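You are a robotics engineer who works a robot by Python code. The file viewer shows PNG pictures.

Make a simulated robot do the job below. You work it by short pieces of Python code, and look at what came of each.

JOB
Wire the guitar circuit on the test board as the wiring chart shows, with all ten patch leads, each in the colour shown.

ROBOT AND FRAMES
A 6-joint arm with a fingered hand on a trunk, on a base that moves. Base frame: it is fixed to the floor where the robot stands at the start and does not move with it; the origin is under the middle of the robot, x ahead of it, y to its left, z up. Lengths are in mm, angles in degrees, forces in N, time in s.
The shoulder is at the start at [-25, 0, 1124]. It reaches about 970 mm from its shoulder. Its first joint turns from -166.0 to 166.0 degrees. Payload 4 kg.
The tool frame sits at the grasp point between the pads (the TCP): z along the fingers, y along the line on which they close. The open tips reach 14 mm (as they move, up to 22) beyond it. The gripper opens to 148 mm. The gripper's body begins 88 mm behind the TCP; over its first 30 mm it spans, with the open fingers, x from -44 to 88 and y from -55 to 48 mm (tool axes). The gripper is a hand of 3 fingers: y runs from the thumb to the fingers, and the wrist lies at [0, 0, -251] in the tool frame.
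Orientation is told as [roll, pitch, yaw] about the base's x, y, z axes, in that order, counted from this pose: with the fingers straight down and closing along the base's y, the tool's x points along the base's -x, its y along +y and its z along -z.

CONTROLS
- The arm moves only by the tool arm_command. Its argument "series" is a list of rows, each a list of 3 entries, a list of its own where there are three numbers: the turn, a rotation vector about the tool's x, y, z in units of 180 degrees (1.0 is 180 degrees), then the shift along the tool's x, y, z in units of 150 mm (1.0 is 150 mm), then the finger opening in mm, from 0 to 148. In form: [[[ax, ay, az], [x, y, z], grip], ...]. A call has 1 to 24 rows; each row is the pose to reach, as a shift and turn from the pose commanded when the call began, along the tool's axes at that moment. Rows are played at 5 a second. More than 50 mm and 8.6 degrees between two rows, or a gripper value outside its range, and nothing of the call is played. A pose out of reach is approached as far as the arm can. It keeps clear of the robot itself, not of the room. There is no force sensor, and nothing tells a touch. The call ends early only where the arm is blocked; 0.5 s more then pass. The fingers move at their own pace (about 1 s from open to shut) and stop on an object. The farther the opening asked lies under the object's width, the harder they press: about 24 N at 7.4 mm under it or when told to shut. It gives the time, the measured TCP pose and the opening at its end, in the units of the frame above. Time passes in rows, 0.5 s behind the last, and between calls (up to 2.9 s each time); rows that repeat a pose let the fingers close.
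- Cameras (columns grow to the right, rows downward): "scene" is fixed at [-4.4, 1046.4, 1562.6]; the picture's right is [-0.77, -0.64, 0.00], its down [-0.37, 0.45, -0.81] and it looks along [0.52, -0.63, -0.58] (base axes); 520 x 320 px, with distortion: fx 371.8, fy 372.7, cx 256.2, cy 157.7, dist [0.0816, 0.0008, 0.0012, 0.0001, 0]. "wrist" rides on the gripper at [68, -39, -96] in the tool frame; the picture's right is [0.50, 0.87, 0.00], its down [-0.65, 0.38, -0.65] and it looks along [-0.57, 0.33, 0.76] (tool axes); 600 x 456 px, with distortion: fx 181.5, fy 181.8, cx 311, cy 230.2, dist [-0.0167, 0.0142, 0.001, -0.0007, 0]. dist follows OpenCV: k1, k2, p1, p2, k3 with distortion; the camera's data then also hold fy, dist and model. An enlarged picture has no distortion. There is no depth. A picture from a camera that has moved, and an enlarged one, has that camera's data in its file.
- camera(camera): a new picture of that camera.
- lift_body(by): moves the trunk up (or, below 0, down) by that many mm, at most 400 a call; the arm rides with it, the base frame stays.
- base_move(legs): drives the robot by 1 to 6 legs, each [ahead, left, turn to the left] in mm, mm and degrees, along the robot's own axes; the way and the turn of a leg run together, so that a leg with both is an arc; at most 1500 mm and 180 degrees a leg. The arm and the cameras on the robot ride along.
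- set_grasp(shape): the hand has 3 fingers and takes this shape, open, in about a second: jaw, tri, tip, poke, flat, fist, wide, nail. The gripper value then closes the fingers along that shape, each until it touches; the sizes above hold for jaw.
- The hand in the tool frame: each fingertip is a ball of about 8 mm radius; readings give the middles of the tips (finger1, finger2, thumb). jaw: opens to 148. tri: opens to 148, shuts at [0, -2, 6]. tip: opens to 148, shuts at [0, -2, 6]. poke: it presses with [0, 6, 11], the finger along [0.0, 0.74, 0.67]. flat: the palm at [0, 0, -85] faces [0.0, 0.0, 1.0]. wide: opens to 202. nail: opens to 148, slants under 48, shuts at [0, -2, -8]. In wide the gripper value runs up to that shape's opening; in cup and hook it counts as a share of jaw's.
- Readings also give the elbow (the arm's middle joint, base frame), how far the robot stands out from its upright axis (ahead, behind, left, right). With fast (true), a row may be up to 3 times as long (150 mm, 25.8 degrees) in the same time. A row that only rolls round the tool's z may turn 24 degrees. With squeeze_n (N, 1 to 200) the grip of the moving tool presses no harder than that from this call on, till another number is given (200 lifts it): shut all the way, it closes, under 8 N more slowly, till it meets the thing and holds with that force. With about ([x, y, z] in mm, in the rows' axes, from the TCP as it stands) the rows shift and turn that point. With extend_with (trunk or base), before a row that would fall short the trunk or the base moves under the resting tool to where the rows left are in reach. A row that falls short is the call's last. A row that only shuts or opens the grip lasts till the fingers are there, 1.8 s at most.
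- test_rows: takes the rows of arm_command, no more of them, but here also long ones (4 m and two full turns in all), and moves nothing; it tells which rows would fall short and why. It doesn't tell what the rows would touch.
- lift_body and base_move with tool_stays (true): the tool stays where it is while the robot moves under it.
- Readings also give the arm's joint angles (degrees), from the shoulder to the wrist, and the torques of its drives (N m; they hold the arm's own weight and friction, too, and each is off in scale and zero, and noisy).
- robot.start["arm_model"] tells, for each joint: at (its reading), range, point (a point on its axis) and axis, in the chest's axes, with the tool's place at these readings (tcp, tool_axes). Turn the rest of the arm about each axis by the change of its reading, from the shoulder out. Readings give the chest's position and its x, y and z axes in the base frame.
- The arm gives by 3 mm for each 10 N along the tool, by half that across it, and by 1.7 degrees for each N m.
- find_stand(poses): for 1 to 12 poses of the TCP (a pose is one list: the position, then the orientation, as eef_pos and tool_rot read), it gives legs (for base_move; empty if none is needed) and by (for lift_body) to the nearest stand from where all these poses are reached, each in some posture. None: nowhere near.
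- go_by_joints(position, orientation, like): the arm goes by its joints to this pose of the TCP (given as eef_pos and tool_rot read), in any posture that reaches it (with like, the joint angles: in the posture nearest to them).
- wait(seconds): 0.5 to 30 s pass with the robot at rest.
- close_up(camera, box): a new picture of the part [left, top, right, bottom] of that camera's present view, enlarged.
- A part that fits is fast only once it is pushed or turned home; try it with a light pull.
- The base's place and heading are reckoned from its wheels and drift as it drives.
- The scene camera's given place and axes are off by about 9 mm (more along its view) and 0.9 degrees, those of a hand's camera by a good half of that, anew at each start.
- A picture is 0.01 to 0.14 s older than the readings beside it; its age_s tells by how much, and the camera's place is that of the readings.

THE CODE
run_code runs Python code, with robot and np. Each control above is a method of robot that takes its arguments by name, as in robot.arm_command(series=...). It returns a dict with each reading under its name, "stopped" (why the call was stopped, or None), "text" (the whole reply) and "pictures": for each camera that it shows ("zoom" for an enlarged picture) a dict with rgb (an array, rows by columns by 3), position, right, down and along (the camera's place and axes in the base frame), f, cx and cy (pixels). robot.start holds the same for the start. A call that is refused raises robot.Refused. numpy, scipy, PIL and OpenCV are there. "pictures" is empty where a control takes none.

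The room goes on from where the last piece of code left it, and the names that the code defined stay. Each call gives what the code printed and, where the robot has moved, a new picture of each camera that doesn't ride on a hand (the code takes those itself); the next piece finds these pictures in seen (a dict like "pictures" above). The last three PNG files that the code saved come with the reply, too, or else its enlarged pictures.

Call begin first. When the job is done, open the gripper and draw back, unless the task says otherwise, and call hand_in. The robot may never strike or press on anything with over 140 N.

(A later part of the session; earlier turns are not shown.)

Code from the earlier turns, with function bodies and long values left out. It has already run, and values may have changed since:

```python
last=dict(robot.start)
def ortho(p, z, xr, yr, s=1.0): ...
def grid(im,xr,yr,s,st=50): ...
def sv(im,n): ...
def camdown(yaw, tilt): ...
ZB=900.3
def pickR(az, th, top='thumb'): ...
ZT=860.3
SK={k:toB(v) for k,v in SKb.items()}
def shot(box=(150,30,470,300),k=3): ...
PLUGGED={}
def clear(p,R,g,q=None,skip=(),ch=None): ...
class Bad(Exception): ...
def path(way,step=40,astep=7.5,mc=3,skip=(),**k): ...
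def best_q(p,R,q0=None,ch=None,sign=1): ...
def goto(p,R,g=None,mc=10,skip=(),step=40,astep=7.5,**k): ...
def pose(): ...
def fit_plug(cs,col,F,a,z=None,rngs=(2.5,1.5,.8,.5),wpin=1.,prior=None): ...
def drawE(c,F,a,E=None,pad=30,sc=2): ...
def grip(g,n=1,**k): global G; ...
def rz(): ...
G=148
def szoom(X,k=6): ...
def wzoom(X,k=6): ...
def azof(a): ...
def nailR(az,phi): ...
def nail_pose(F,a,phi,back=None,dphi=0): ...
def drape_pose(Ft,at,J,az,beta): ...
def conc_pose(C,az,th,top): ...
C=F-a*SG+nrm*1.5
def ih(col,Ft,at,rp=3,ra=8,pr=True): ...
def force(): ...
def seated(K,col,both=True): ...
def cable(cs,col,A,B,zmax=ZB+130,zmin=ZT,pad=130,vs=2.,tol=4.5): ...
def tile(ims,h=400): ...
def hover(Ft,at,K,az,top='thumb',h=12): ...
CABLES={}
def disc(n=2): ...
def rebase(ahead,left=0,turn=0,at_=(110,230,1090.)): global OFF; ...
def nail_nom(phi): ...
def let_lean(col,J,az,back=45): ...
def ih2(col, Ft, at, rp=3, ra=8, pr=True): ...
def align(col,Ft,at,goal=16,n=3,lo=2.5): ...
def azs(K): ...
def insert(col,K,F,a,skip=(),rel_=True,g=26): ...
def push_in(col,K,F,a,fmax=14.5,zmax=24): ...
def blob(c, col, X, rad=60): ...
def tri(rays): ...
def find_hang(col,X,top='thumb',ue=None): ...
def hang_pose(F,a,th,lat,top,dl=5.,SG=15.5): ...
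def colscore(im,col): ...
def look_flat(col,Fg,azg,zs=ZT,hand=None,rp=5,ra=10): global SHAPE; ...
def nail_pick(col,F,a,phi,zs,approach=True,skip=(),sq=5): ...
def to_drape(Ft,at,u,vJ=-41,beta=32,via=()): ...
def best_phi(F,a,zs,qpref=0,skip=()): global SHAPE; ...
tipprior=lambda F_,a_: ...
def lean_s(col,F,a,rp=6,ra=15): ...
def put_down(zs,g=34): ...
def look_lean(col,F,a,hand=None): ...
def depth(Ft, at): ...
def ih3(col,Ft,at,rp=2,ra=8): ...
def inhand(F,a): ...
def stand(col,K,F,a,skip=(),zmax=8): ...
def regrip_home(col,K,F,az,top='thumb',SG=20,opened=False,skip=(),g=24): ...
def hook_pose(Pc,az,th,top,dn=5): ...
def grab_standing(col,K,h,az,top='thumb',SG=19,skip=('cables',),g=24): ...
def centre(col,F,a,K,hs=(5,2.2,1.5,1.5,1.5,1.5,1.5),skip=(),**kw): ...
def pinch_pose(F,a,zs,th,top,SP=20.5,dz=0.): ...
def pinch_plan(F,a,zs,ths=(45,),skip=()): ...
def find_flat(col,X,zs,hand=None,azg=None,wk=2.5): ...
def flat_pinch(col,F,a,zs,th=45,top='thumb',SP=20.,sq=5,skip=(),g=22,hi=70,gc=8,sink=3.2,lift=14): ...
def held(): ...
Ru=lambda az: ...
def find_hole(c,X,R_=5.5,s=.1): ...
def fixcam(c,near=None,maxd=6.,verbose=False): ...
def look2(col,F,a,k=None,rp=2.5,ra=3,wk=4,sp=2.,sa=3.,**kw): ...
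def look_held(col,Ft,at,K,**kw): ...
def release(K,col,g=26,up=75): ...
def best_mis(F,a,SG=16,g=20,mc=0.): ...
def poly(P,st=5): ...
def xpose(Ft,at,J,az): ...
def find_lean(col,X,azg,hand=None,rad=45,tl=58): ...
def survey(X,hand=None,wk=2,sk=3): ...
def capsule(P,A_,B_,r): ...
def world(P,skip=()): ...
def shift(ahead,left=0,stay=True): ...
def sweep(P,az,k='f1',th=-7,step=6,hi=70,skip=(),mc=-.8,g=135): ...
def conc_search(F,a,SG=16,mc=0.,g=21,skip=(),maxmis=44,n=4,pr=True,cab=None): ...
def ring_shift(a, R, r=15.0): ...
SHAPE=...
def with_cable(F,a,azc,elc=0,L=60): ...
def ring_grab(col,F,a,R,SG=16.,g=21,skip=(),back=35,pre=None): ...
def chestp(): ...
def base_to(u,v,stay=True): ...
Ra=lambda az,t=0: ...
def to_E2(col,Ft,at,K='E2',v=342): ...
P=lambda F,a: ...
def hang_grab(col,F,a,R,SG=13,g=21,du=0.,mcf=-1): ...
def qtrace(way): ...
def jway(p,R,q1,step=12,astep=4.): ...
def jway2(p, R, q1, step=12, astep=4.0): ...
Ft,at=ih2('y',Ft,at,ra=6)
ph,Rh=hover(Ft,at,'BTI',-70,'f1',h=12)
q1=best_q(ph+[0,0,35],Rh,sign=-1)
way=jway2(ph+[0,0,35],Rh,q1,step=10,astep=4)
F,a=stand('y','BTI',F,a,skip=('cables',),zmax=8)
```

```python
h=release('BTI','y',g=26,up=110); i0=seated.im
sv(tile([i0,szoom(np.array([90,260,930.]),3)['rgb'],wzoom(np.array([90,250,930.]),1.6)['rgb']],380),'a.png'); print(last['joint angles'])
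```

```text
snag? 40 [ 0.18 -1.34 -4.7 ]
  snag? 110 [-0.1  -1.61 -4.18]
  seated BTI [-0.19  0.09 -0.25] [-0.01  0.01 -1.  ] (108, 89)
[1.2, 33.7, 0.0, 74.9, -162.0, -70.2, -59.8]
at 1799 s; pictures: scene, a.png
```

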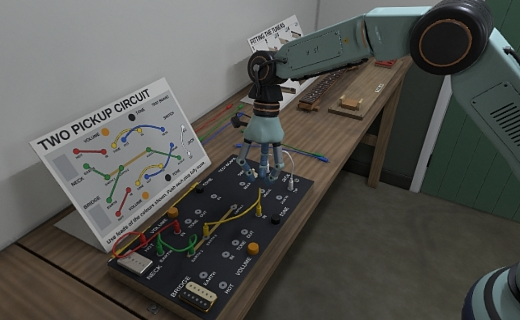

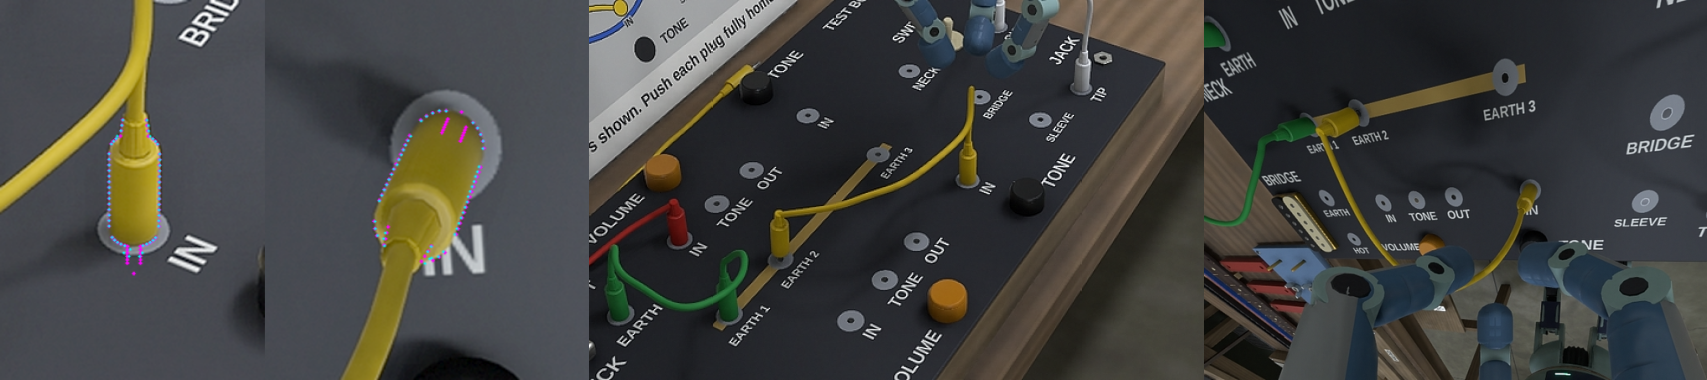

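```python
p,R=pose(); path([(p+[-20,0,70],R)],w=0,verbose=False)
goto(np.array([120,300,1110.]),pickR(45,0,'thumb'),24,astep=6)
cs=[fixcam(szoom(np.array([90,260,940.]),3),SK['BVO']),wzoom(np.array([90,260,940.]),2)]
C=cable(cs,'y',SK['BTI']+[0,0,37],SK['E2']+[0,0,43],pad=110); print(len(C)*5); print(C[::4].round())
for az in (45,35,-30,-49):
    for K in ('E2','BVT'):
        p,R=conc_pose(SK[K]+[0,0,19+(6.4 if K=='E2' else 0)],az,0,'thumb'); print(az,K,clear(p,R,24,None,('pE2',))[:3])
sv(tile([cs[0]['rgb'],cs[1]['rgb']],420),'a.png')
```

```text
Traceback (most recent call last):
  File "code264", line 2, in <module>
    goto(np.array([120,300,1110.]),pickR(45,0,'thumb'),24,astep=6)
    ~~~~^^^^^^^^^^^^^^^^^^^^^^^^^^^^^^^^^^^^^^^^^^^^^^^^^^^^^^^^^^
  File "code24", line 27, in goto
    return path(way,step=step*1.15,astep=min(8.4,astep*1.12),mc=mc,skip=skip,**k)
  File "code22", line 74, in path
    if we>2 or worst[0]<mc or q[3]<12: raise Bad(f'refused: reach {we:.1f} clear {worst} jump {jump:.0f} q {q}')
                                       ^^^^^^^^^^^^^^^^^^^^^^^^^^^^^^^^^^^^^^^^^^^^^^^^^^^^^^^^^^^^^^^^^^^^^^^^^
Bad: refused: reach 83.4 clear (74.0, 'cW', 35) jump 7 q [-15.78  41.11   0.    43.44 163.   -88.03 -30.61]
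at 1800 s; pictures: scene
```

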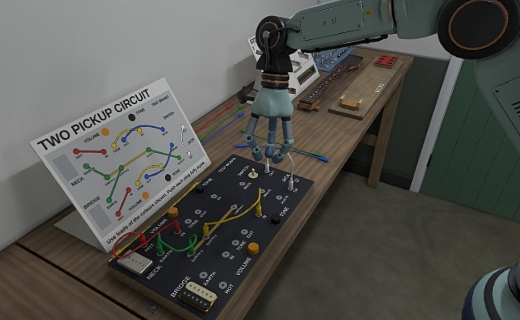

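```python
def jgo(p,R,g=None,sign=1,step=22,astep=5.5,mc=8,skip=(),**k):
    p=np.array(p,float); q1=best_q(p,R,sign=sign)
    if q1 is None: raise Bad('no ik')
    way=[(w[0],w[1],G if g is None else g) for w in jway2(p,R,q1,step,astep)]
    return path(way,step=step*1.6,astep=min(8.4,astep*1.5),mc=mc,skip=skip,**k)
jgo([60,250,1120.],pickR(45,0,'thumb'),24)
goto(np.array([120,300,1100.]),pickR(45,0,'thumb'),24,astep=6,hold=2)
cs=[fixcam(szoom(np.array([90,260,940.]),3),SK['BVO']),wzoom(np.array([90,260,940.]),2)]
C=cable(cs,'y',SK['BTI']+[0,0,37],SK['E2']+[0,0,43],pad=110); print(len(C)*5); print(C[::4].round())
for az in (45,35,-30,-49):
    for K in ('E2','BVT'):
        p,R=conc_pose(SK[K]+[0,0,19+(6.4 if K=='E2' else 0)],az,0,'thumb'); print(az,K,clear(p,R,24,None,('pE2',))[:3])
sv(tile([cs[0]['rgb'],cs[1]['rgb']],420),'a.png')
```

```text
at [  60.11  249.59 1119.77] gap 24.5 q [-12.  26.   0.  70.  -2.  77. 146.] clr (90.3, 'cW', 6)
at [ 119.7   300.28 1099.63] gap 24.5 q [-16.  41.   0.  47.  -2.  85. 150.] clr (138.6, 'cG1', 20)
30
[[ 69. 198. 939.]
 [ 79. 211. 935.]]
45 E2 [(16.9, 'board', 0), (26.4, 'pE1', 23), (30.3, 'cG1', 23)]
45 BVT [(6.8, 'vB', 11), (10.5, 'board', 0), (36.7, 'cG1', 26)]
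35 E2 [(16.9, 'board', 0), (26.6, 'pNVI', 24), (31.0, 'pE1', 21)]
35 BVT [(9.2, 'vB', 11), (10.5, 'board', 0), (41.6, 'cG1', 26)]
-30 E2 [(7.6, 'pE1', 14), (10.4, 'cG1', 14), (16.9, 'board', 0)]
-30 BVT [(10.5, 'board', 0), (10.5, 'vB', 1), (42.9, 'cG1', 16)]
-49 E2 [(12.4, 'pE1', 14), (16.3, 'cG1', 14), (16.9, 'board', 0)]
-49 BVT [(6.1, 'vB', 1), (10.5, 'board', 0), (34.1, 'cG1', 16)]
at 1814 s; pictures: scene, a.png
```

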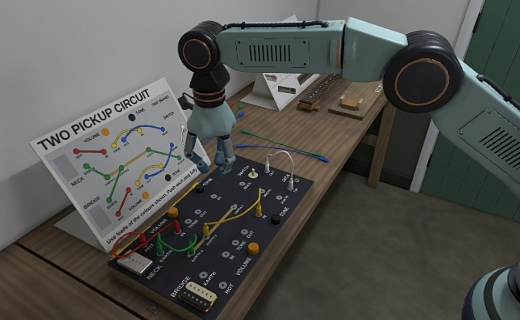

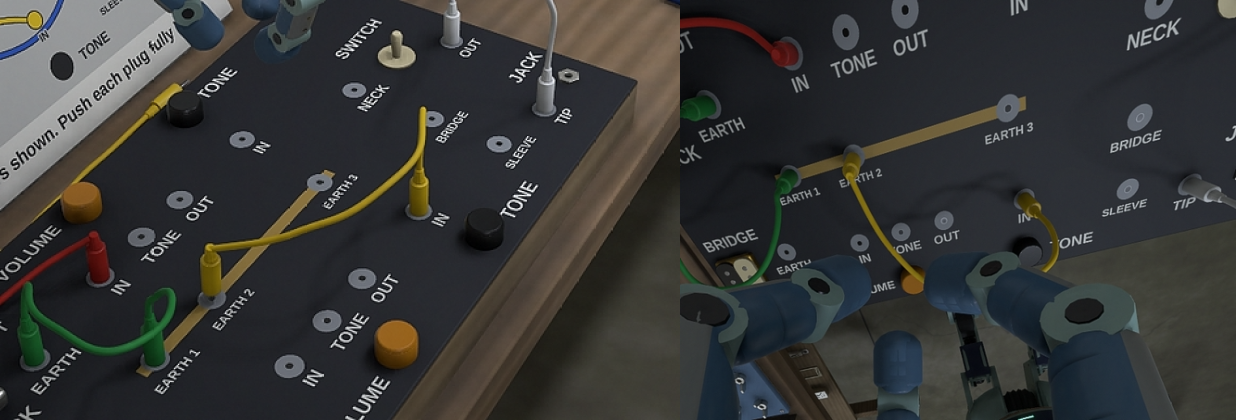

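```python
Ft,at,i0=grab_standing('y','E2',6.6,40)
p,R=pose(); f0=force()
path([(p+[0,0,14],R)],step=3,w=0,verbose=False,skip=('cables','pE2'),mc=-1); print(force()-f0)
path([(p+[0,0,30],R)],step=6,w=0,verbose=False,skip=('cables','pE2'),mc=-1); PLUGGED.pop('E2')
Ft,at=ih2('y',Ft,at,ra=5); print(depth(Ft,at),*rz())
sv(tile([i0,drawE(ih.c,Ft,at,fit_plug.E[0],pad=200),szoom(np.array([90,290,930.]),3)['rgb']],400),'a.png')
```

```text
hand off [-1.6  2.3  0.2] 3
   r [11.  10.  11.7] z [2.9 4.  4.6] 15.7 1821.2
1.0265187877603523
   [ 0.4  0.1 23.7] [0.05 0.03 1.  ] ang 3.1 s [-20.2 -20.  -19.5] d [11.7  9.8 11.2] (25, 19) gap 15.4
[5.9, 5.0, 5.4] r [11.  10.  11.7] z [2.9 4.  4.6] 15.4 1823.5
at 1824 s; pictures: scene, a.png
```

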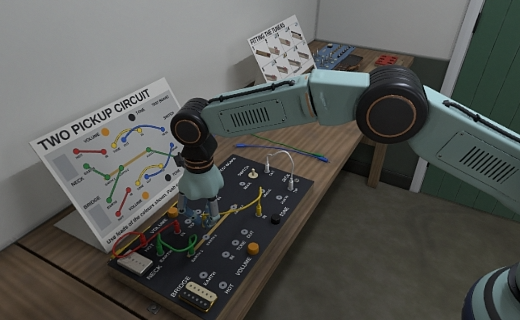

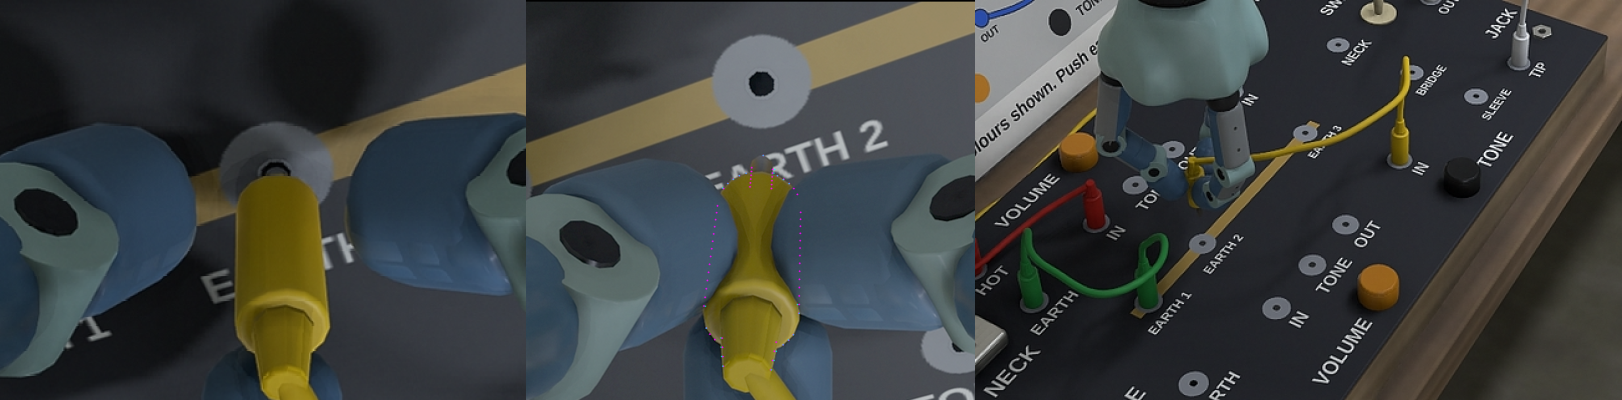

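```python
ph,Rh=hover(Ft,at,'BVT',40,'thumb',h=12)
path([(ph+[20,10,8],Rh),(ph,Rh)],step=10,astep=4,hold=2,w=.6,skip=('cables',))
F,a=look_held('y',Ft,at,'BVT')
sv(tile([szoom(np.array([50,270,930.]),3)['rgb'],drawE(look2.c,F,a,look2.E[0],pad=70),drawE(look2.s,F,a,look2.E[1],pad=40)],400),'b.png')
h=insert('y','BVT',F,a,skip=('cables',),g=24)
```

```text
at [ 68.75 306.71 949.46] gap 15.5 q [-16.  38.   0.  78.   1.  56. 154.] clr (29.3, 'vB', 10)
  tip [ 1.  -2.1 12.8] axis [-0.01  0.   -1.  ] (66, 49) [24, 42] fix [ 1.4 -2.2]
  tip [ 0.  -0.3  5.1] axis [-0.  0. -1.] (65, 47) [24, 41] fix [ 0.6 -2. ]
  tip [-0.2 -0.2  2.4] axis [-0.01  0.   -1.  ] (63, 45) [24, 39] fix [ 2.  -2.6]
  push  0:0.2 3:1.7 5:3.9 8:2.7 10:4.5 13:9.0 14:9.3 16:11.2 17:9.0 19:8.9 20:9.2 22:13.6 23:16.6
  seated BVT [-0.06 -0.06 -0.09] [-0.01 -0.   -1.  ] (34, 25)
  seated BVT [-0.09  0.08 -0.16] [-0.01  0.01 -1.  ] (104, 96)
at 1841 s; pictures: scene, b.png, a.png
```

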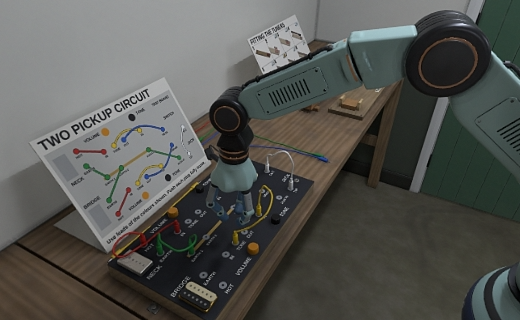

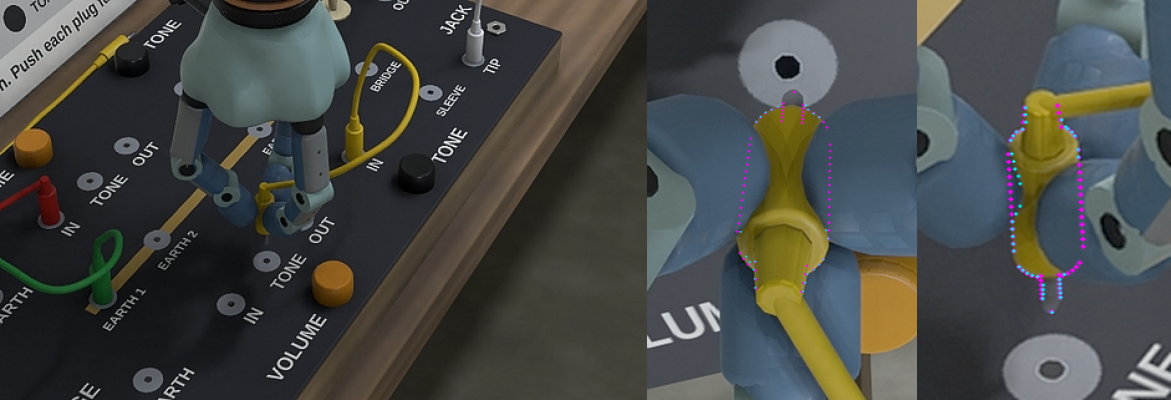

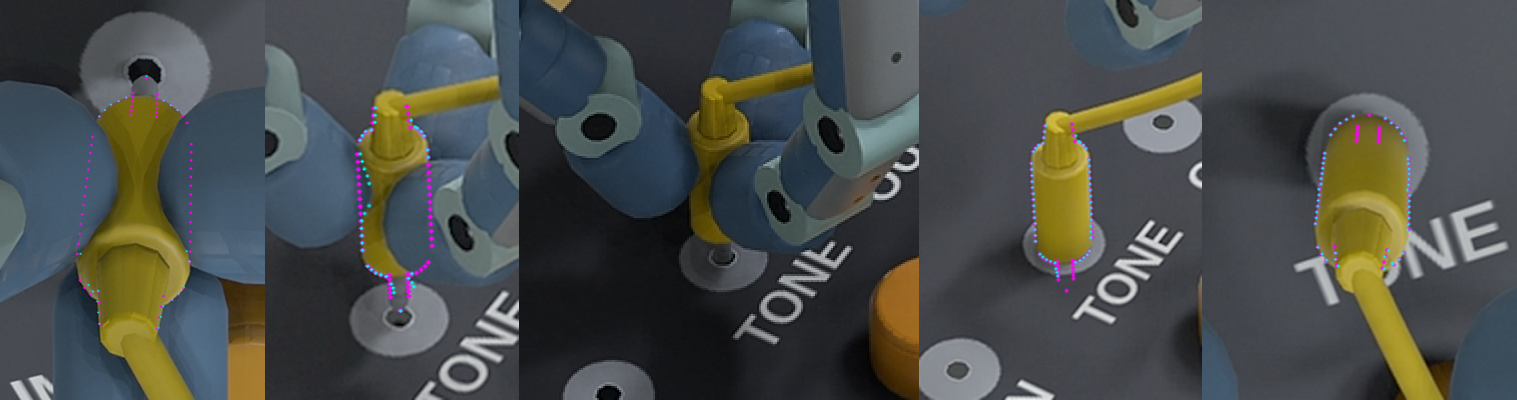

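```python
goto(np.array([110,230,1110.]),camdown(0,8),100,hold=2)
cs=[fixcam(szoom(np.array([50,250,940.]),3),SK['BVO']),wzoom(np.array([50,250,940.]),2)]
C=cable(cs,'y',SK['BTI']+[0,0,37],SK['BVT']+[0,0,37],pad=130); print(len(C)*5); print(C[::4].round())
sv(tile([cs[0]['rgb'],cs[1]['rgb']],420),'a.png')
```

```text
at [ 109.84  229.78 1110.11] gap 98.3 q [ -9.  44.   0.  39.  -0.  97. -53.] clr (40.4, 'cG1', 20)
255
[[  69.  198.  938.]
 [  65.  203.  956.]
 [  65.  196.  974.]
 [  59.  195.  993.]
 [  45.  204. 1002.]
 [  29.  215. 1003.]
 [  17.  230. 1002.]
 [  11.  248.  999.]
 [   9.  266.  989.]
 [  16.  282.  979.]
 [  27.  291.  966.]
 [  41.  300.  955.]
 [  57.  305.  944.]]
at 1849 s; pictures: scene, a.png
```

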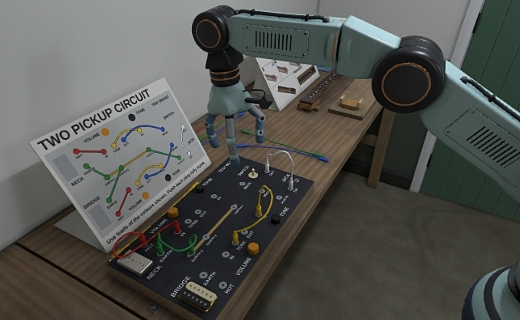

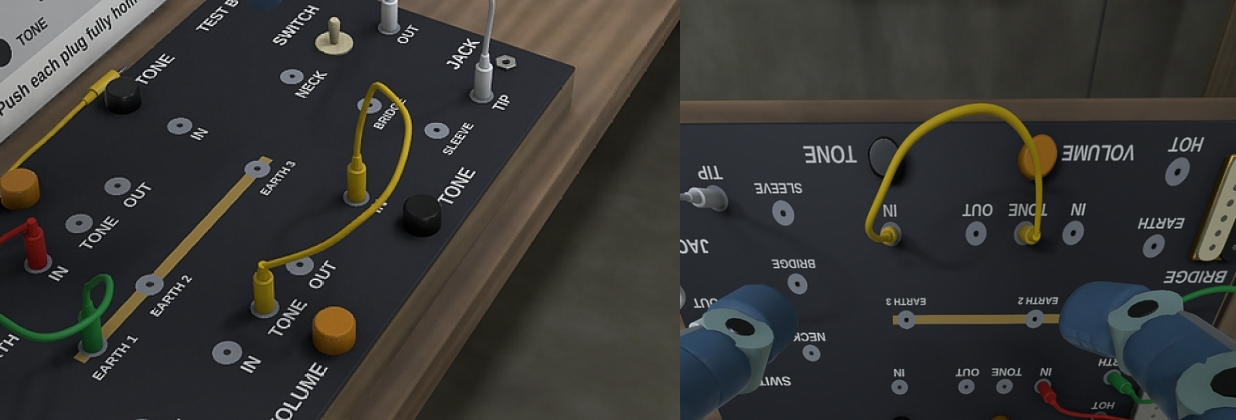

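```python
CABLES['Y2']=C
goto(np.array([60,120,1130.]),camdown(0,8),100,verbose=False)
base_to(-343,20)
rebase(0,0,0) if False else None
goto(np.array([110,230,1110.]),camdown(0,8),135,hold=2,verbose=False); print(disc().round(2))
c,s=survey([280,-120,ZT],hand=[200,-120,1130],wk=1.3,sk=3)
im=grid(ortho(c,ZT+3,(-30,540),(-420,200),.7),(-30,540),(-420,200),.7)
sv(im,'a.png'); sv(s['rgb'],'b.png')
```

```text
base None [119.4, 270.9, 8.7] chest [-347.   24. 1127.] tcp [  56.  123. 1129.]
[ 2.09 -2.55  0.54  0.02 -0.13  0.03 13.  ]
at 1859 s; pictures: scene, a.png, b.png
```

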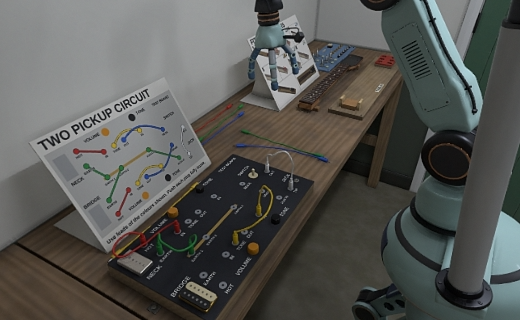

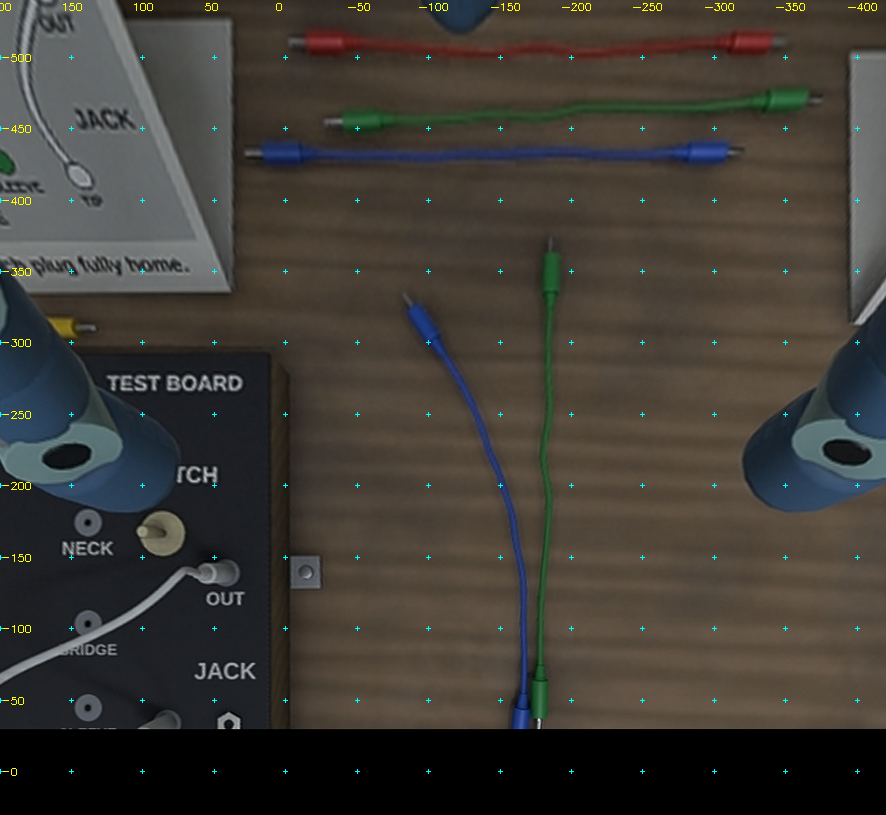

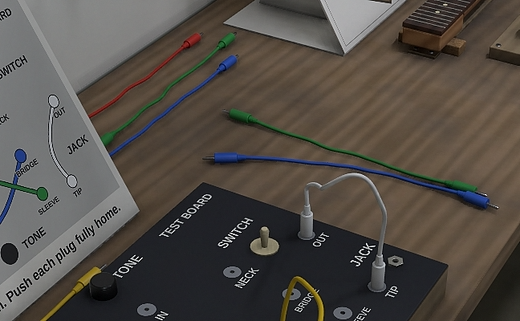

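```python
F,a=find_flat('b',[312,-95],ZT,azg=33)
phi=best_phi(F,a,ZT,qpref=40)
for K in ('SWB','BVO','SLEEVE','E3'):
    out=[]
    for az in range(0,360,15):
        R=pickR(az,-22,'thumb'); p=SK[K]+[0,0,16]-R[:,2]*6; out.append((az,)+clear(p,R,22)[0][:2] if clear(p,R,22)[0][1]!='board' else (az,)+clear(p,R,22)[1][:2])
    print(K,out)
```

```text
  lies [319.9 -88.6 866.3] 32.8 (65, 49)
  phi (0, (38.1, 'board', 26), np.float64(45.0))
SWB [(0, 0.4, 'cW'), (15, 7.1, 'cW'), (30, 14.3, 'cW'), (45, 23.6, 'cW'), (60, 31.7, 'switch'), (75, 32.0, 'switch'), (90, 26.2, 'cY2'), (105, 12.3, 'cY2'), (120, 3.5, 'cY2'), (135, 5.1, 'cW'), (150, -5.1, 'cW'), (165, -15.9, 'cY2'), (180, -12.7, 'cW'), (195, -23.6, 'cW'), (210, -33.3, 'cW'), (225, -35.4, 'cW'), (240, -27.5, 'cW'), (255, -18.4, 'cW'), (270, -10.5, 'cW'), (285, -14.8, 'cW'), (300, -8.5, 'cW'), (315, -4.5, 'cW'), (330, -11.4, 'cW'), (345, -6.0, 'cW')]
BVO [(0, -3.3, 'cY2'), (15, -4.7, 'cY2'), (30, -6.1, 'cY2'), (45, -6.1, 'cY2'), (60, -5.3, 'cY2'), (75, -5.0, 'pBVT'), (90, -12.8, 'pBVT'), (105, -5.1, 'pBVT'), (120, 4.6, 'pBVT'), (135, 1.4, 'vB'), (150, 2.1, 'vB'), (165, 2.0, 'cY2'), (180, -3.4, 'cY2'), (195, -7.4, 'cY2'), (210, -9.5, 'cY2'), (225, -10.1, 'cY2'), (240, -10.2, 'cY2'), (255, -13.7, 'cY2'), (270, -9.2, 'cY2'), (285, 4.0, 'pBTI'), (300, 11.1, 'pBVT'), (315, 5.9, 'pBVT'), (330, -0.0, 'pBVT'), (345, -2.8, 'pBVT')]
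SLEEVE [(0, -16.1, 'cW'), (15, -11.9, 'cW'), (30, -2.7, 'cW'), (45, 1.7, 'cW'), (60, 9.1, 'cW'), (75, 0.9, 'cY2'), (90, -9.1, 'cY2'), (105, 2.9, 'cY2'), (120, 11.7, 'cY2'), (135, -1.6, 'cY2'), (150, -12.6, 'cY2'), (165, -3.3, 'cW'), (180, -6.5, 'cW'), (195, -9.1, 'cW'), (210, -17.0, 'cW'), (225, -12.9, 'cW'), (240, -19.4, 'cW'), (255, -25.7, 'cW'), (270, -29.2, 'cW'), (285, -29.9, 'cW'), (300, -29.7, 'cW'), (315, -26.4, 'cW'), (330, -21.5, 'cW'), (345, -13.9, 'cW')]
E3 [(0, 38.2, 'tN'), (15, 40.4, 'bench'), (30, 40.4, 'bench'), (45, 36.0, 'pBTI'), (60, 28.2, 'cY2'), (75, 20.6, 'cY2'), (90, 18.5, 'cY2'), (105, 22.2, 'cY2'), (120, 26.9, 'cY2'), (135, 29.3, 'cY2'), (150, 18.8, 'cY2'), (165, 10.4, 'cY2'), (180, -4.9, 'cY2'), (195, -5.7, 'cY2'), (210, -7.5, 'cY2'), (225, -8.5, 'cY2'), (240, 11.6, 'cY2'), (255, 27.6, 'cY2'), (270, 20.6, 'cY2'), (285, 1.0, 'cW'), (300, 3.8, 'cW'), (315, 29.2, 'pBTI'), (330, 35.4, 'pBTI'), (345, 39.5, 'tN')]
at 1860 s; pictures: scene, a.png
```

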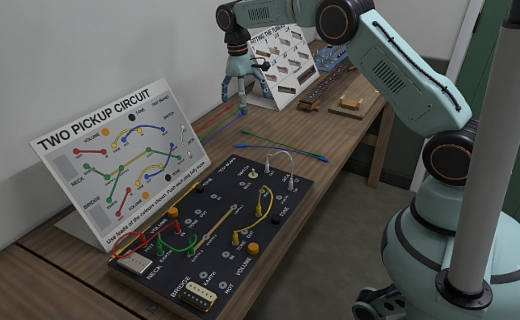

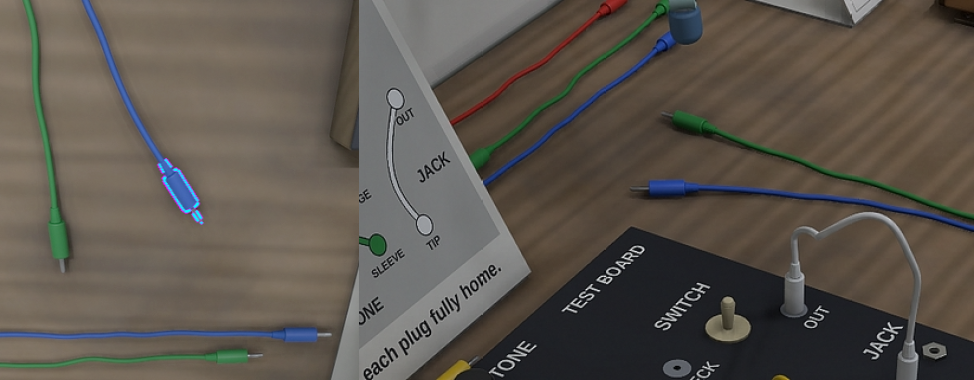

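```python
Ft,at=nail_pick('b',F,a,phi,ZT)
def npose(X,az): R=nailR(az,azof(at)); return np.array(X,float)-R@Ft,R
for X,az in (((420,-70,930),20),((340,60,960),60),((300,200,960),80),((228,255,930),88),((228,255,908),88)):
    p,R=npose(X,az); q=best_q(p,R); print(X,None if q is None else (q.round(),clear(p,R,12,q)[:3]))
```

```text
refit [-1.18  1.39 -0.03] -0.2 (65, 52)
  down -3 5.9
  held r [13.2 15.6 16.2] z [-7.5 -8.2 -8. ] 14.5 1876.0
(420, -70, 930) None
(340, 60, 960) (array([-3., 46.,  0., 61., -0., 66., 32.]), [(11.6, 'chart', 6), (69.4, 'board', 22), (95.2, 'bench', 0)])
(300, 200, 960) (array([-16.,  43.,   0.,  66.,  -2.,  63.,  26.]), [(42.5, 'tN', 20), (52.7, 'chart', 6), (56.2, 'board', 20)])
(228, 255, 930) (array([-23.,  38.,   0.,  82.,  -4.,  52.,  26.]), [(16.1, 'tN', 12), (25.0, 'vN', 3), (25.2, 'board', 0)])
(228, 255, 908) (array([-23.,  40.,   0.,  83.,  -4.,  50.,  26.]), [(-4.0, 'tN', 13), (3.2, 'board', 0), (11.3, 'vN', 4)])
at 1876 s; pictures: scene, a.png
```

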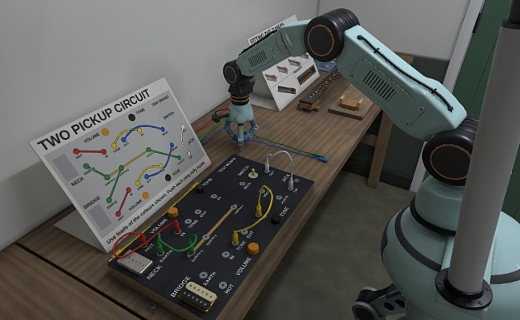

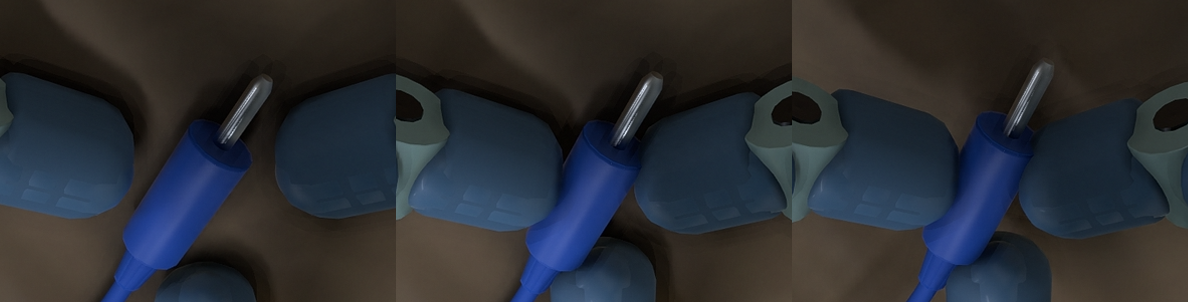

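```python
for X,az in (((225,268,908),88),((222,262,908),80),((222,272,908),95),((218,262,908),95)):
    p,R=npose(X,az); q=best_q(p,R); print(X,az,clear(p,R,30,q)[:3])
path([npose((385,-75,905),25),npose((372,-45,925),40),npose((330,40,950),60),npose((295,150,955),78)],step=14,astep=5,w=0,mc=6); print(rz())
sv(tile([szoom(np.array([230,0,890.]),2.5)['rgb'],shot((255,168,365,252),3.6)['rgb']],420),'a.png')
```

```text
(225, 268, 908) 88 [(-4.8, 'vN', 3), (-1.0, 'tN', 13), (3.2, 'board', 0)]
(222, 262, 908) 80 [(-0.4, 'tN', 13), (3.2, 'board', 0), (3.2, 'vN', 3)]
(222, 272, 908) 95 [(-6.3, 'vN', 2), (3.2, 'board', 0), (4.9, 'tN', 13)]
(218, 262, 908) 95 [(-2.7, 'tN', 13), (-1.9, 'vN', 3), (3.2, 'board', 0)]
at [296.49 135.37 950.5 ] gap 14.3 q [-12.  41.   0.  72.  -2.  60.  24.] clr (8.5, 'chart', 6)
('r', array([13.9, 15.6, 16.2]), 'z', array([-7.9, -8.2, -8. ]), 14.3, 1881.9)
at 1882 s; pictures: scene, a.png
```

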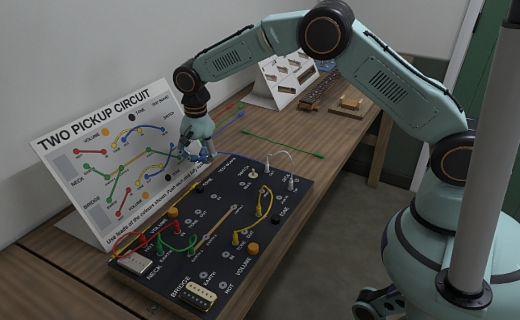

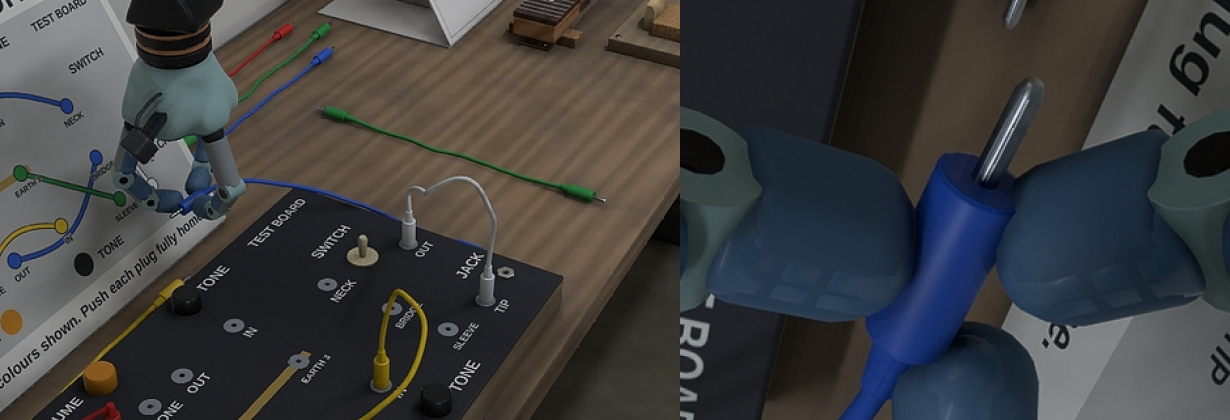

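```python
path([npose((305,215,960),82)],step=12,astep=5,w=0,mc=6); print(rz())
s=fixcam(szoom(np.array([200,20,890.]),3.5),SK['SWN'])
sv(tile([s['rgb'],wzoom(np.array([230,40,900.]),1.6)['rgb']],420),'a.png')
```

```text
at [307.51 200.51 955.5 ] gap 14.2 q [-18.  45.   0.  63.  -3.  64.  26.] clr (44.9, 'tN', 21)
('r', array([13.9, 15.6, 16.2]), 'z', array([-7.9, -8.2, -8. ]), 14.2, 1883.8)
at 1884 s; pictures: scene, a.png
```

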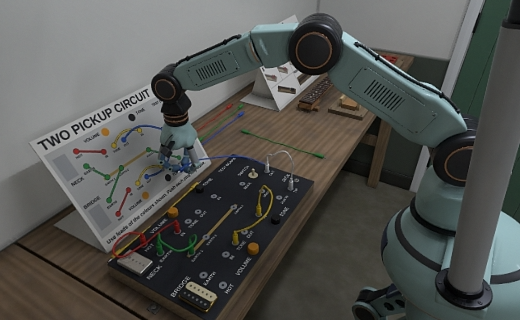

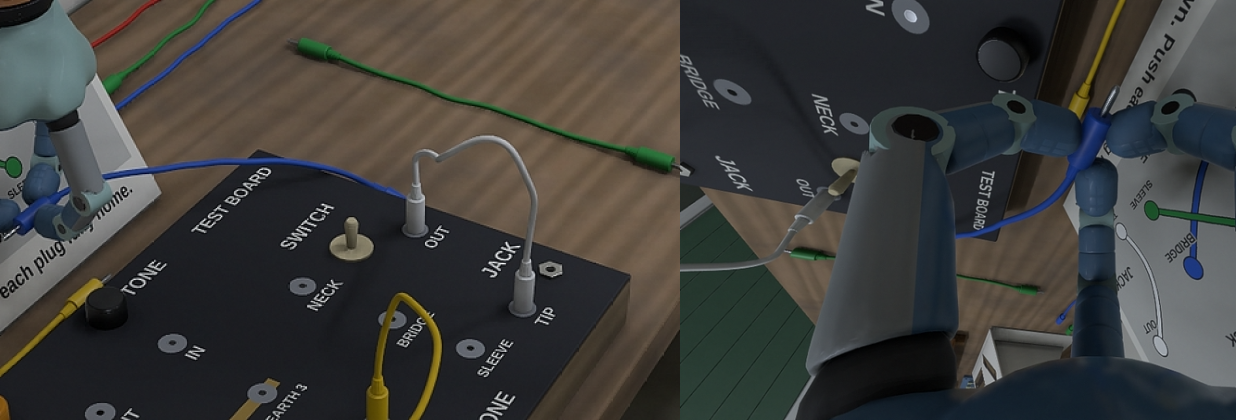

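```python
path([npose((315,262,968),82)],step=8,astep=5,w=0,mc=6); i0=szoom(np.array([200,20,890.]),3.5)['rgb']
path([npose((315,300,972),82)],step=6,astep=5,w=0,mc=6); print(rz())
sv(tile([i0,szoom(np.array([200,20,890.]),3.5)['rgb']],420),'a.png')
```

```text
at [317.51 247.51 963.5 ] gap 14.2 q [-21.  50.   0.  53.  -3.  70.  30.] clr (46.3, 'chart', 6)
at [317.51 285.51 967.5 ] gap 14.2 q [-24.  54.   0.  45.  -4.  74.  32.] clr (46.6, 'chart', 6)
('r', array([13.9, 15.6, 16.2]), 'z', array([-7.9, -8.2, -8. ]), 14.2, 1887.5)
at 1887 s; pictures: scene, a.png
```

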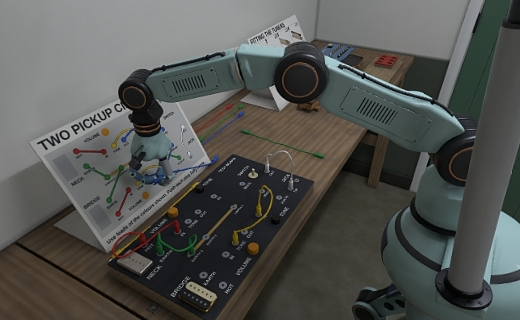

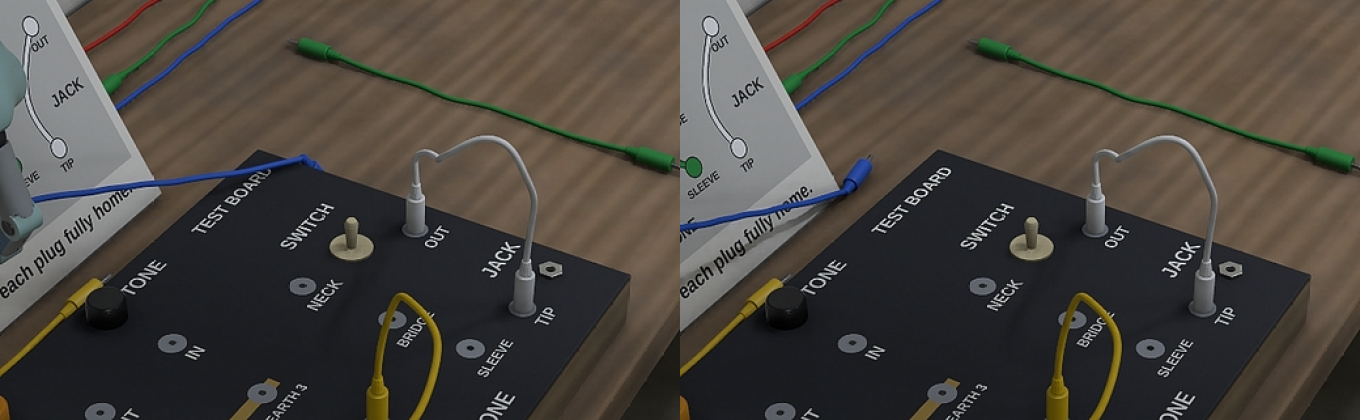

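```python
for X,az in (((205,240,908),100),((200,235,908),105),((195,240,908),105),((205,235,908),110),((190,235,908),108)):
    p,R=npose(X,az); q=best_q(p,R); print(X,az,[x for x in clear(p,R,34,q) if x[1]!='board'][:3])
path([npose((290,262,965),88),npose((240,245,955),98)],step=8,astep=5,w=0,mc=6); print(rz())
sv(tile([szoom(np.array([270,80,890.]),2.6)['rgb'],wzoom(np.array([270,80,900.]),1.4)['rgb']],420),'a.png')
```

```text
(205, 240, 908) 100 [(-3.4, 'tN', 13), (17.5, 'vN', 4), (43.2, 'bench', 0)]
(200, 235, 908) 105 [(-2.3, 'tN', 13), (23.9, 'vN', 5), (43.2, 'bench', 0)]
(195, 240, 908) 105 [(1.0, 'tN', 13), (24.3, 'vN', 4), (43.2, 'bench', 0)]
(205, 235, 908) 110 [(-7.6, 'tN', 12), (22.0, 'vN', 4), (43.2, 'bench', 0)]
(190, 235, 908) 108 [(3.8, 'tN', 13), (31.1, 'vN', 5), (43.2, 'bench', 0)]
at [246.4  231.76 950.5 ] gap 14.2 q [-22.  38.   0.  79.  -4.  56.  15.] clr (36.5, 'tN', 10)
('r', array([13.1, 15.2, 16.2]), 'z', array([-8.1, -7.9, -8. ]), 14.2, 1890.4)
at 1890 s; pictures: scene, a.png
```

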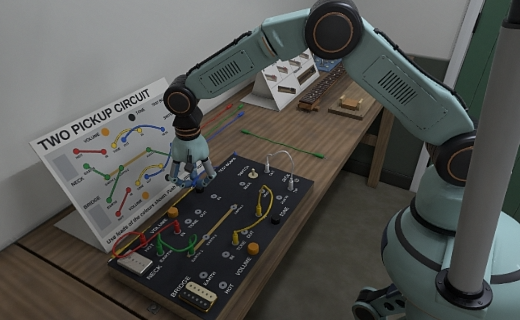

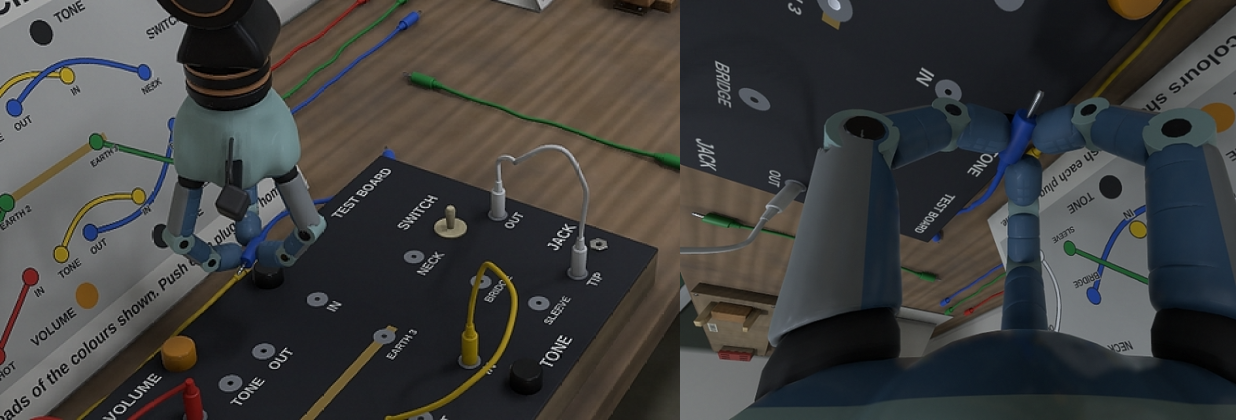

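```python
for X,az in (((215,160,908),100),((210,165,908),100),((205,170,908),100)):
    p,R=npose(X,az); q=best_q(p,R); print(X,az,[x for x in clear(p,R,34,q) if x[1]!='board'][:3])
path([npose((212,170,940),100),npose((210,165,916),100)],step=8,astep=5,w=0,mc=3); print(rz())
sv(tile([szoom(np.array([270,20,890.]),2.6)['rgb'],wzoom(np.array([270,20,900.]),1.4)['rgb']],420),'a.png')
```

```text
(215, 160, 908) 100 [(0.0, 'tN', 3), (43.2, 'bench', 0), (55.1, 'swbase', 23)]
(210, 165, 908) 100 [(3.7, 'tN', 3), (43.2, 'bench', 0), (59.2, 'swbase', 23)]
(205, 170, 908) 100 [(8.6, 'tN', 3), (43.2, 'bench', 0), (63.6, 'swbase', 23)]
at [216.86 151.99 911.5 ] gap 14.1 q [-15.  34.   0.  93.  -3.  46.   6.] clr (11.2, 'board', 0)
('r', array([13.1, 15.2, 16.2]), 'z', array([-8.1, -7.9, -8. ]), 14.1, 1893.9)
at 1894 s; pictures: scene, a.png
```

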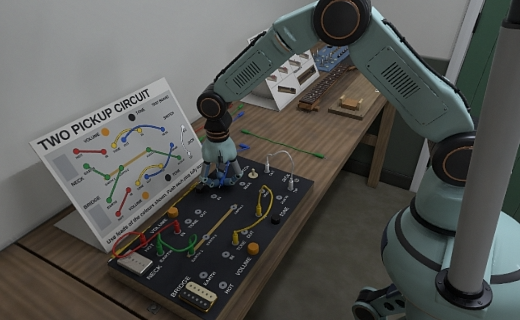

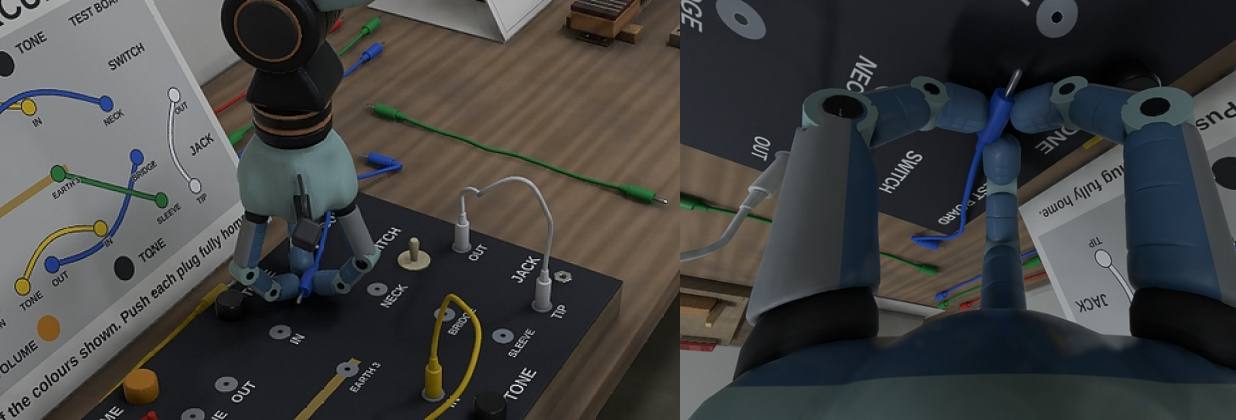

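```python
path([npose((200,188,914),100)],step=6,astep=5,w=0,mc=2); put_down(ZB)
F,a=find_flat('b',[305,-65],ZT,hand=[270,-70,1050])
```

```text
at [206.86 174.99 909.5 ] gap 14.1 q [-18.  34.   0.  94.  -4.  45.  10.] clr (9.2, 'board', 0)
  lies [310.1 -71.5 866.3] 1.8 (63, 49)
at 1905 s; pictures: scene, a.png
```

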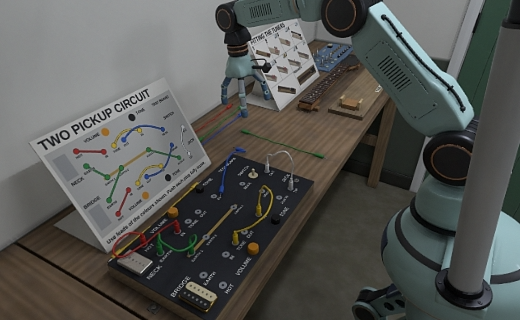

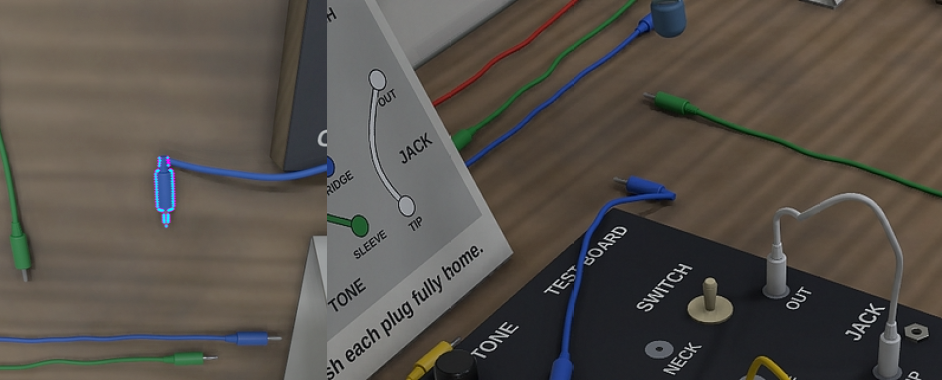

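```python
c,s=find_flat.c,find_flat.s
J=F-36*a; C=cable([c,s],'b',J,np.array([225,110,ZB+3]),zmax=ZB+40,pad=40); print(C[::3].round())
CABLES['tmp']=C
SH=SHAPE;SHAPE='nail'
for phi in range(0,360,60):
    p,R=nail_pose(F,a,phi); q=best_q(p,R); 
    Rd=nailR(-75,phi); qd=best_q(np.array([260,-40,905.]),Rd)
    print(phi,None if q is None else q[6].round(),None if qd is None else qd[6].round(),clear(p,R,30,q,skip=('bench',))[:2])
SHAPE=SH
sv(c['rgb'],'a.png')
```

```text
[[276. -72. 867.]
 [277. -61. 877.]
 [279. -48. 882.]
 [279. -34. 888.]
 [279. -21. 895.]
 [279.  -7. 901.]
 [277.   7. 906.]
 [273.  21. 909.]
 [269.  35. 910.]
 [267.  48. 904.]
 [262.  61. 902.]]
0 78.0 158.0 [(4.0, 'ctmp', 25), (13.8, 'board', 26)]
60 19.0 98.0 [(-1.3, 'ctmp', 20), (28.2, 'board', 26)]
120 -42.0 38.0 [(4.0, 'ctmp', 5), (13.8, 'board', 6)]
180 -101.0 -22.0 [(-1.3, 'ctmp', 0), (28.2, 'board', 6)]
240 -162.0 -82.0 [(4.0, 'ctmp', 15), (13.8, 'board', 16)]
300 139.0 -142.0 [(-1.3, 'ctmp', 10), (28.2, 'board', 16)]
at 1905 s; pictures: a.png
```

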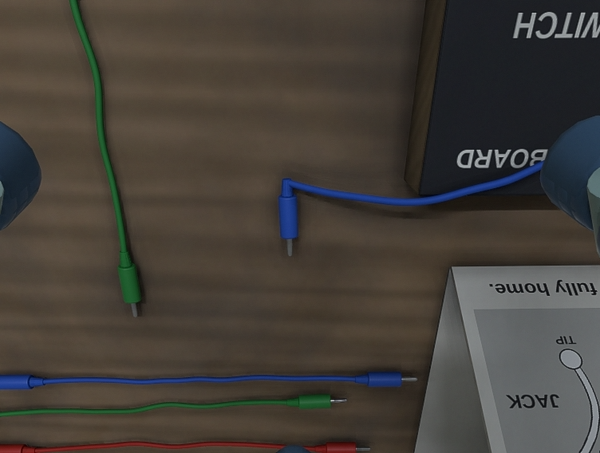

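```python
Ft,at=nail_pick('b',F,a,120,ZT,skip=('ctmp',)); CABLES.pop('tmp')
i0=nail_pick.ims[-1]
path([drape_pose(Ft,at,(280,-68,ZB+10),-35,0),drape_pose(Ft,at,(275,-40,ZB+15),-70,0)],step=8,astep=5,w=0,mc=2); print(rz())
sv(tile([i0,shot((255,168,365,252),3.6)['rgb'],szoom(np.array([240,80,900.]),3)['rgb']],380),'a.png')
```

```text
refit [-0.3   1.44  0.29] 0.9 (61, 53)
  down -3 4.6
  held r [16.4 15.7 16.4] z [-8.6 -9.1 -9.2] 18.3 1917.7
at [277.61 -60.33 910.8 ] gap 17.2 q [ 7. 40.  0. 80.  1. 52. 31.] clr (24.9, 'bench', 0)
('r', array([15.7, 14.8, 16.4]), 'z', array([-9.4, -8.5, -9.2]), 17.2, 1921.4)
at 1921 s; pictures: scene, a.png
```

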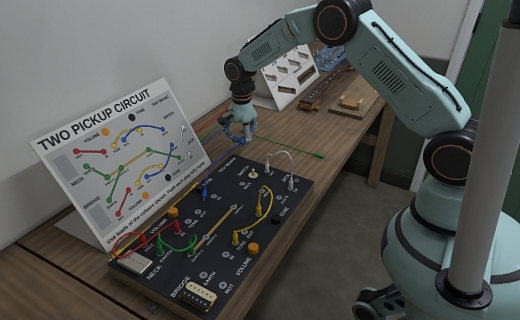

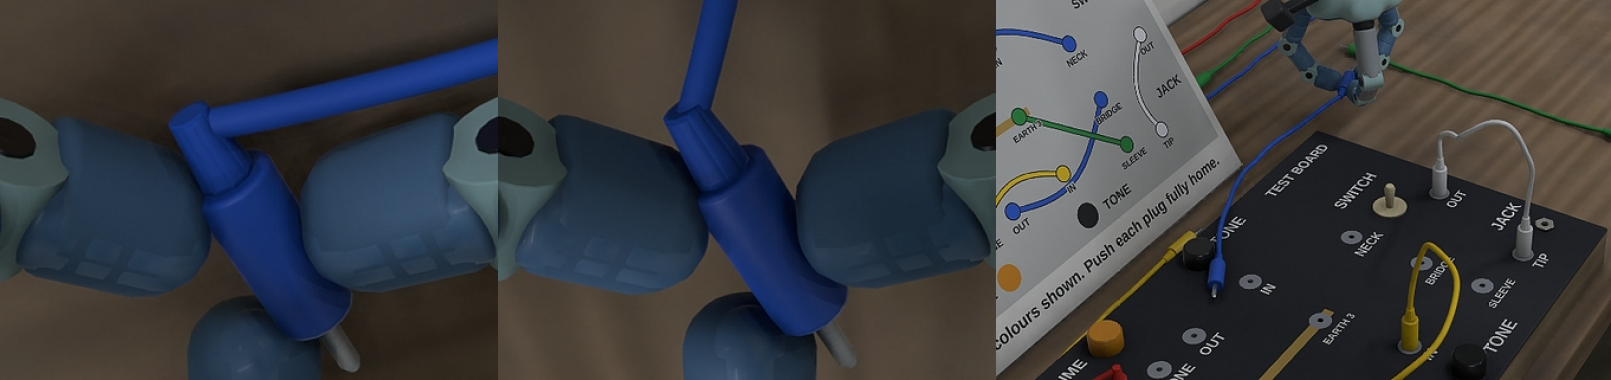

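```python
way=[drape_pose(Ft,at,J,-82,b) for J,b in (((250,-5,ZB+14),0),((253,-16,ZB+8),12),((255,-17,ZB),26),((256,-17,ZB-7),36))]
for w in way: print(clear(w[0],w[1],16)[:2],clear(w[0],w[1],32)[:1],best_q(*w).round())
path(way[:1],step=6,astep=4,w=0,mc=0); i0=szoom(np.array([240,80,900.]),3)['rgb']
path(way[1:],step=4,astep=4,w=0,mc=-1,hold=1); print(rz())
sv(tile([i0,szoom(np.array([240,80,900.]),3)['rgb'],shot((255,168,365,252),3.6)['rgb']],380),'a.png')
```

```text
[(13.6, 'board', 21), (49.5, 'bench', 0)] [(10.6, 'board', 20)] [ 4. 36.  0. 89.  1. 47. 47.]
[(15.3, 'board', 22), (36.4, 'bench', 10)] [(12.5, 'board', 21)] [10. 40.  0. 84. 16. 53. 31.]
[(13.2, 'board', 22), (19.8, 'bench', 13)] [(10.4, 'board', 21)] [15. 46.  0. 78. 29. 63. 19.]
[(3.8, 'bench', 13), (11.9, 'board', 23)] [(-0.2, 'bench', 13)] [17. 52.  0. 73. 36. 71. 14.]
at [248.33 -25.43 909.8 ] gap 17.4 q [ 4. 36.  0. 89.  1. 47. 46.] clr (16.3, 'board', 21)
at [253.43 -31.03 877.9 ] gap 17.5 q [17. 52.  0. 73. 36. 71. 14.] clr (7.9, 'bench', 13)
('r', array([15.7, 14.8, 16.4]), 'z', array([-9.4, -8.5, -9.2]), 17.5, 1926.0)
at 1926 s; pictures: scene, a.png
```

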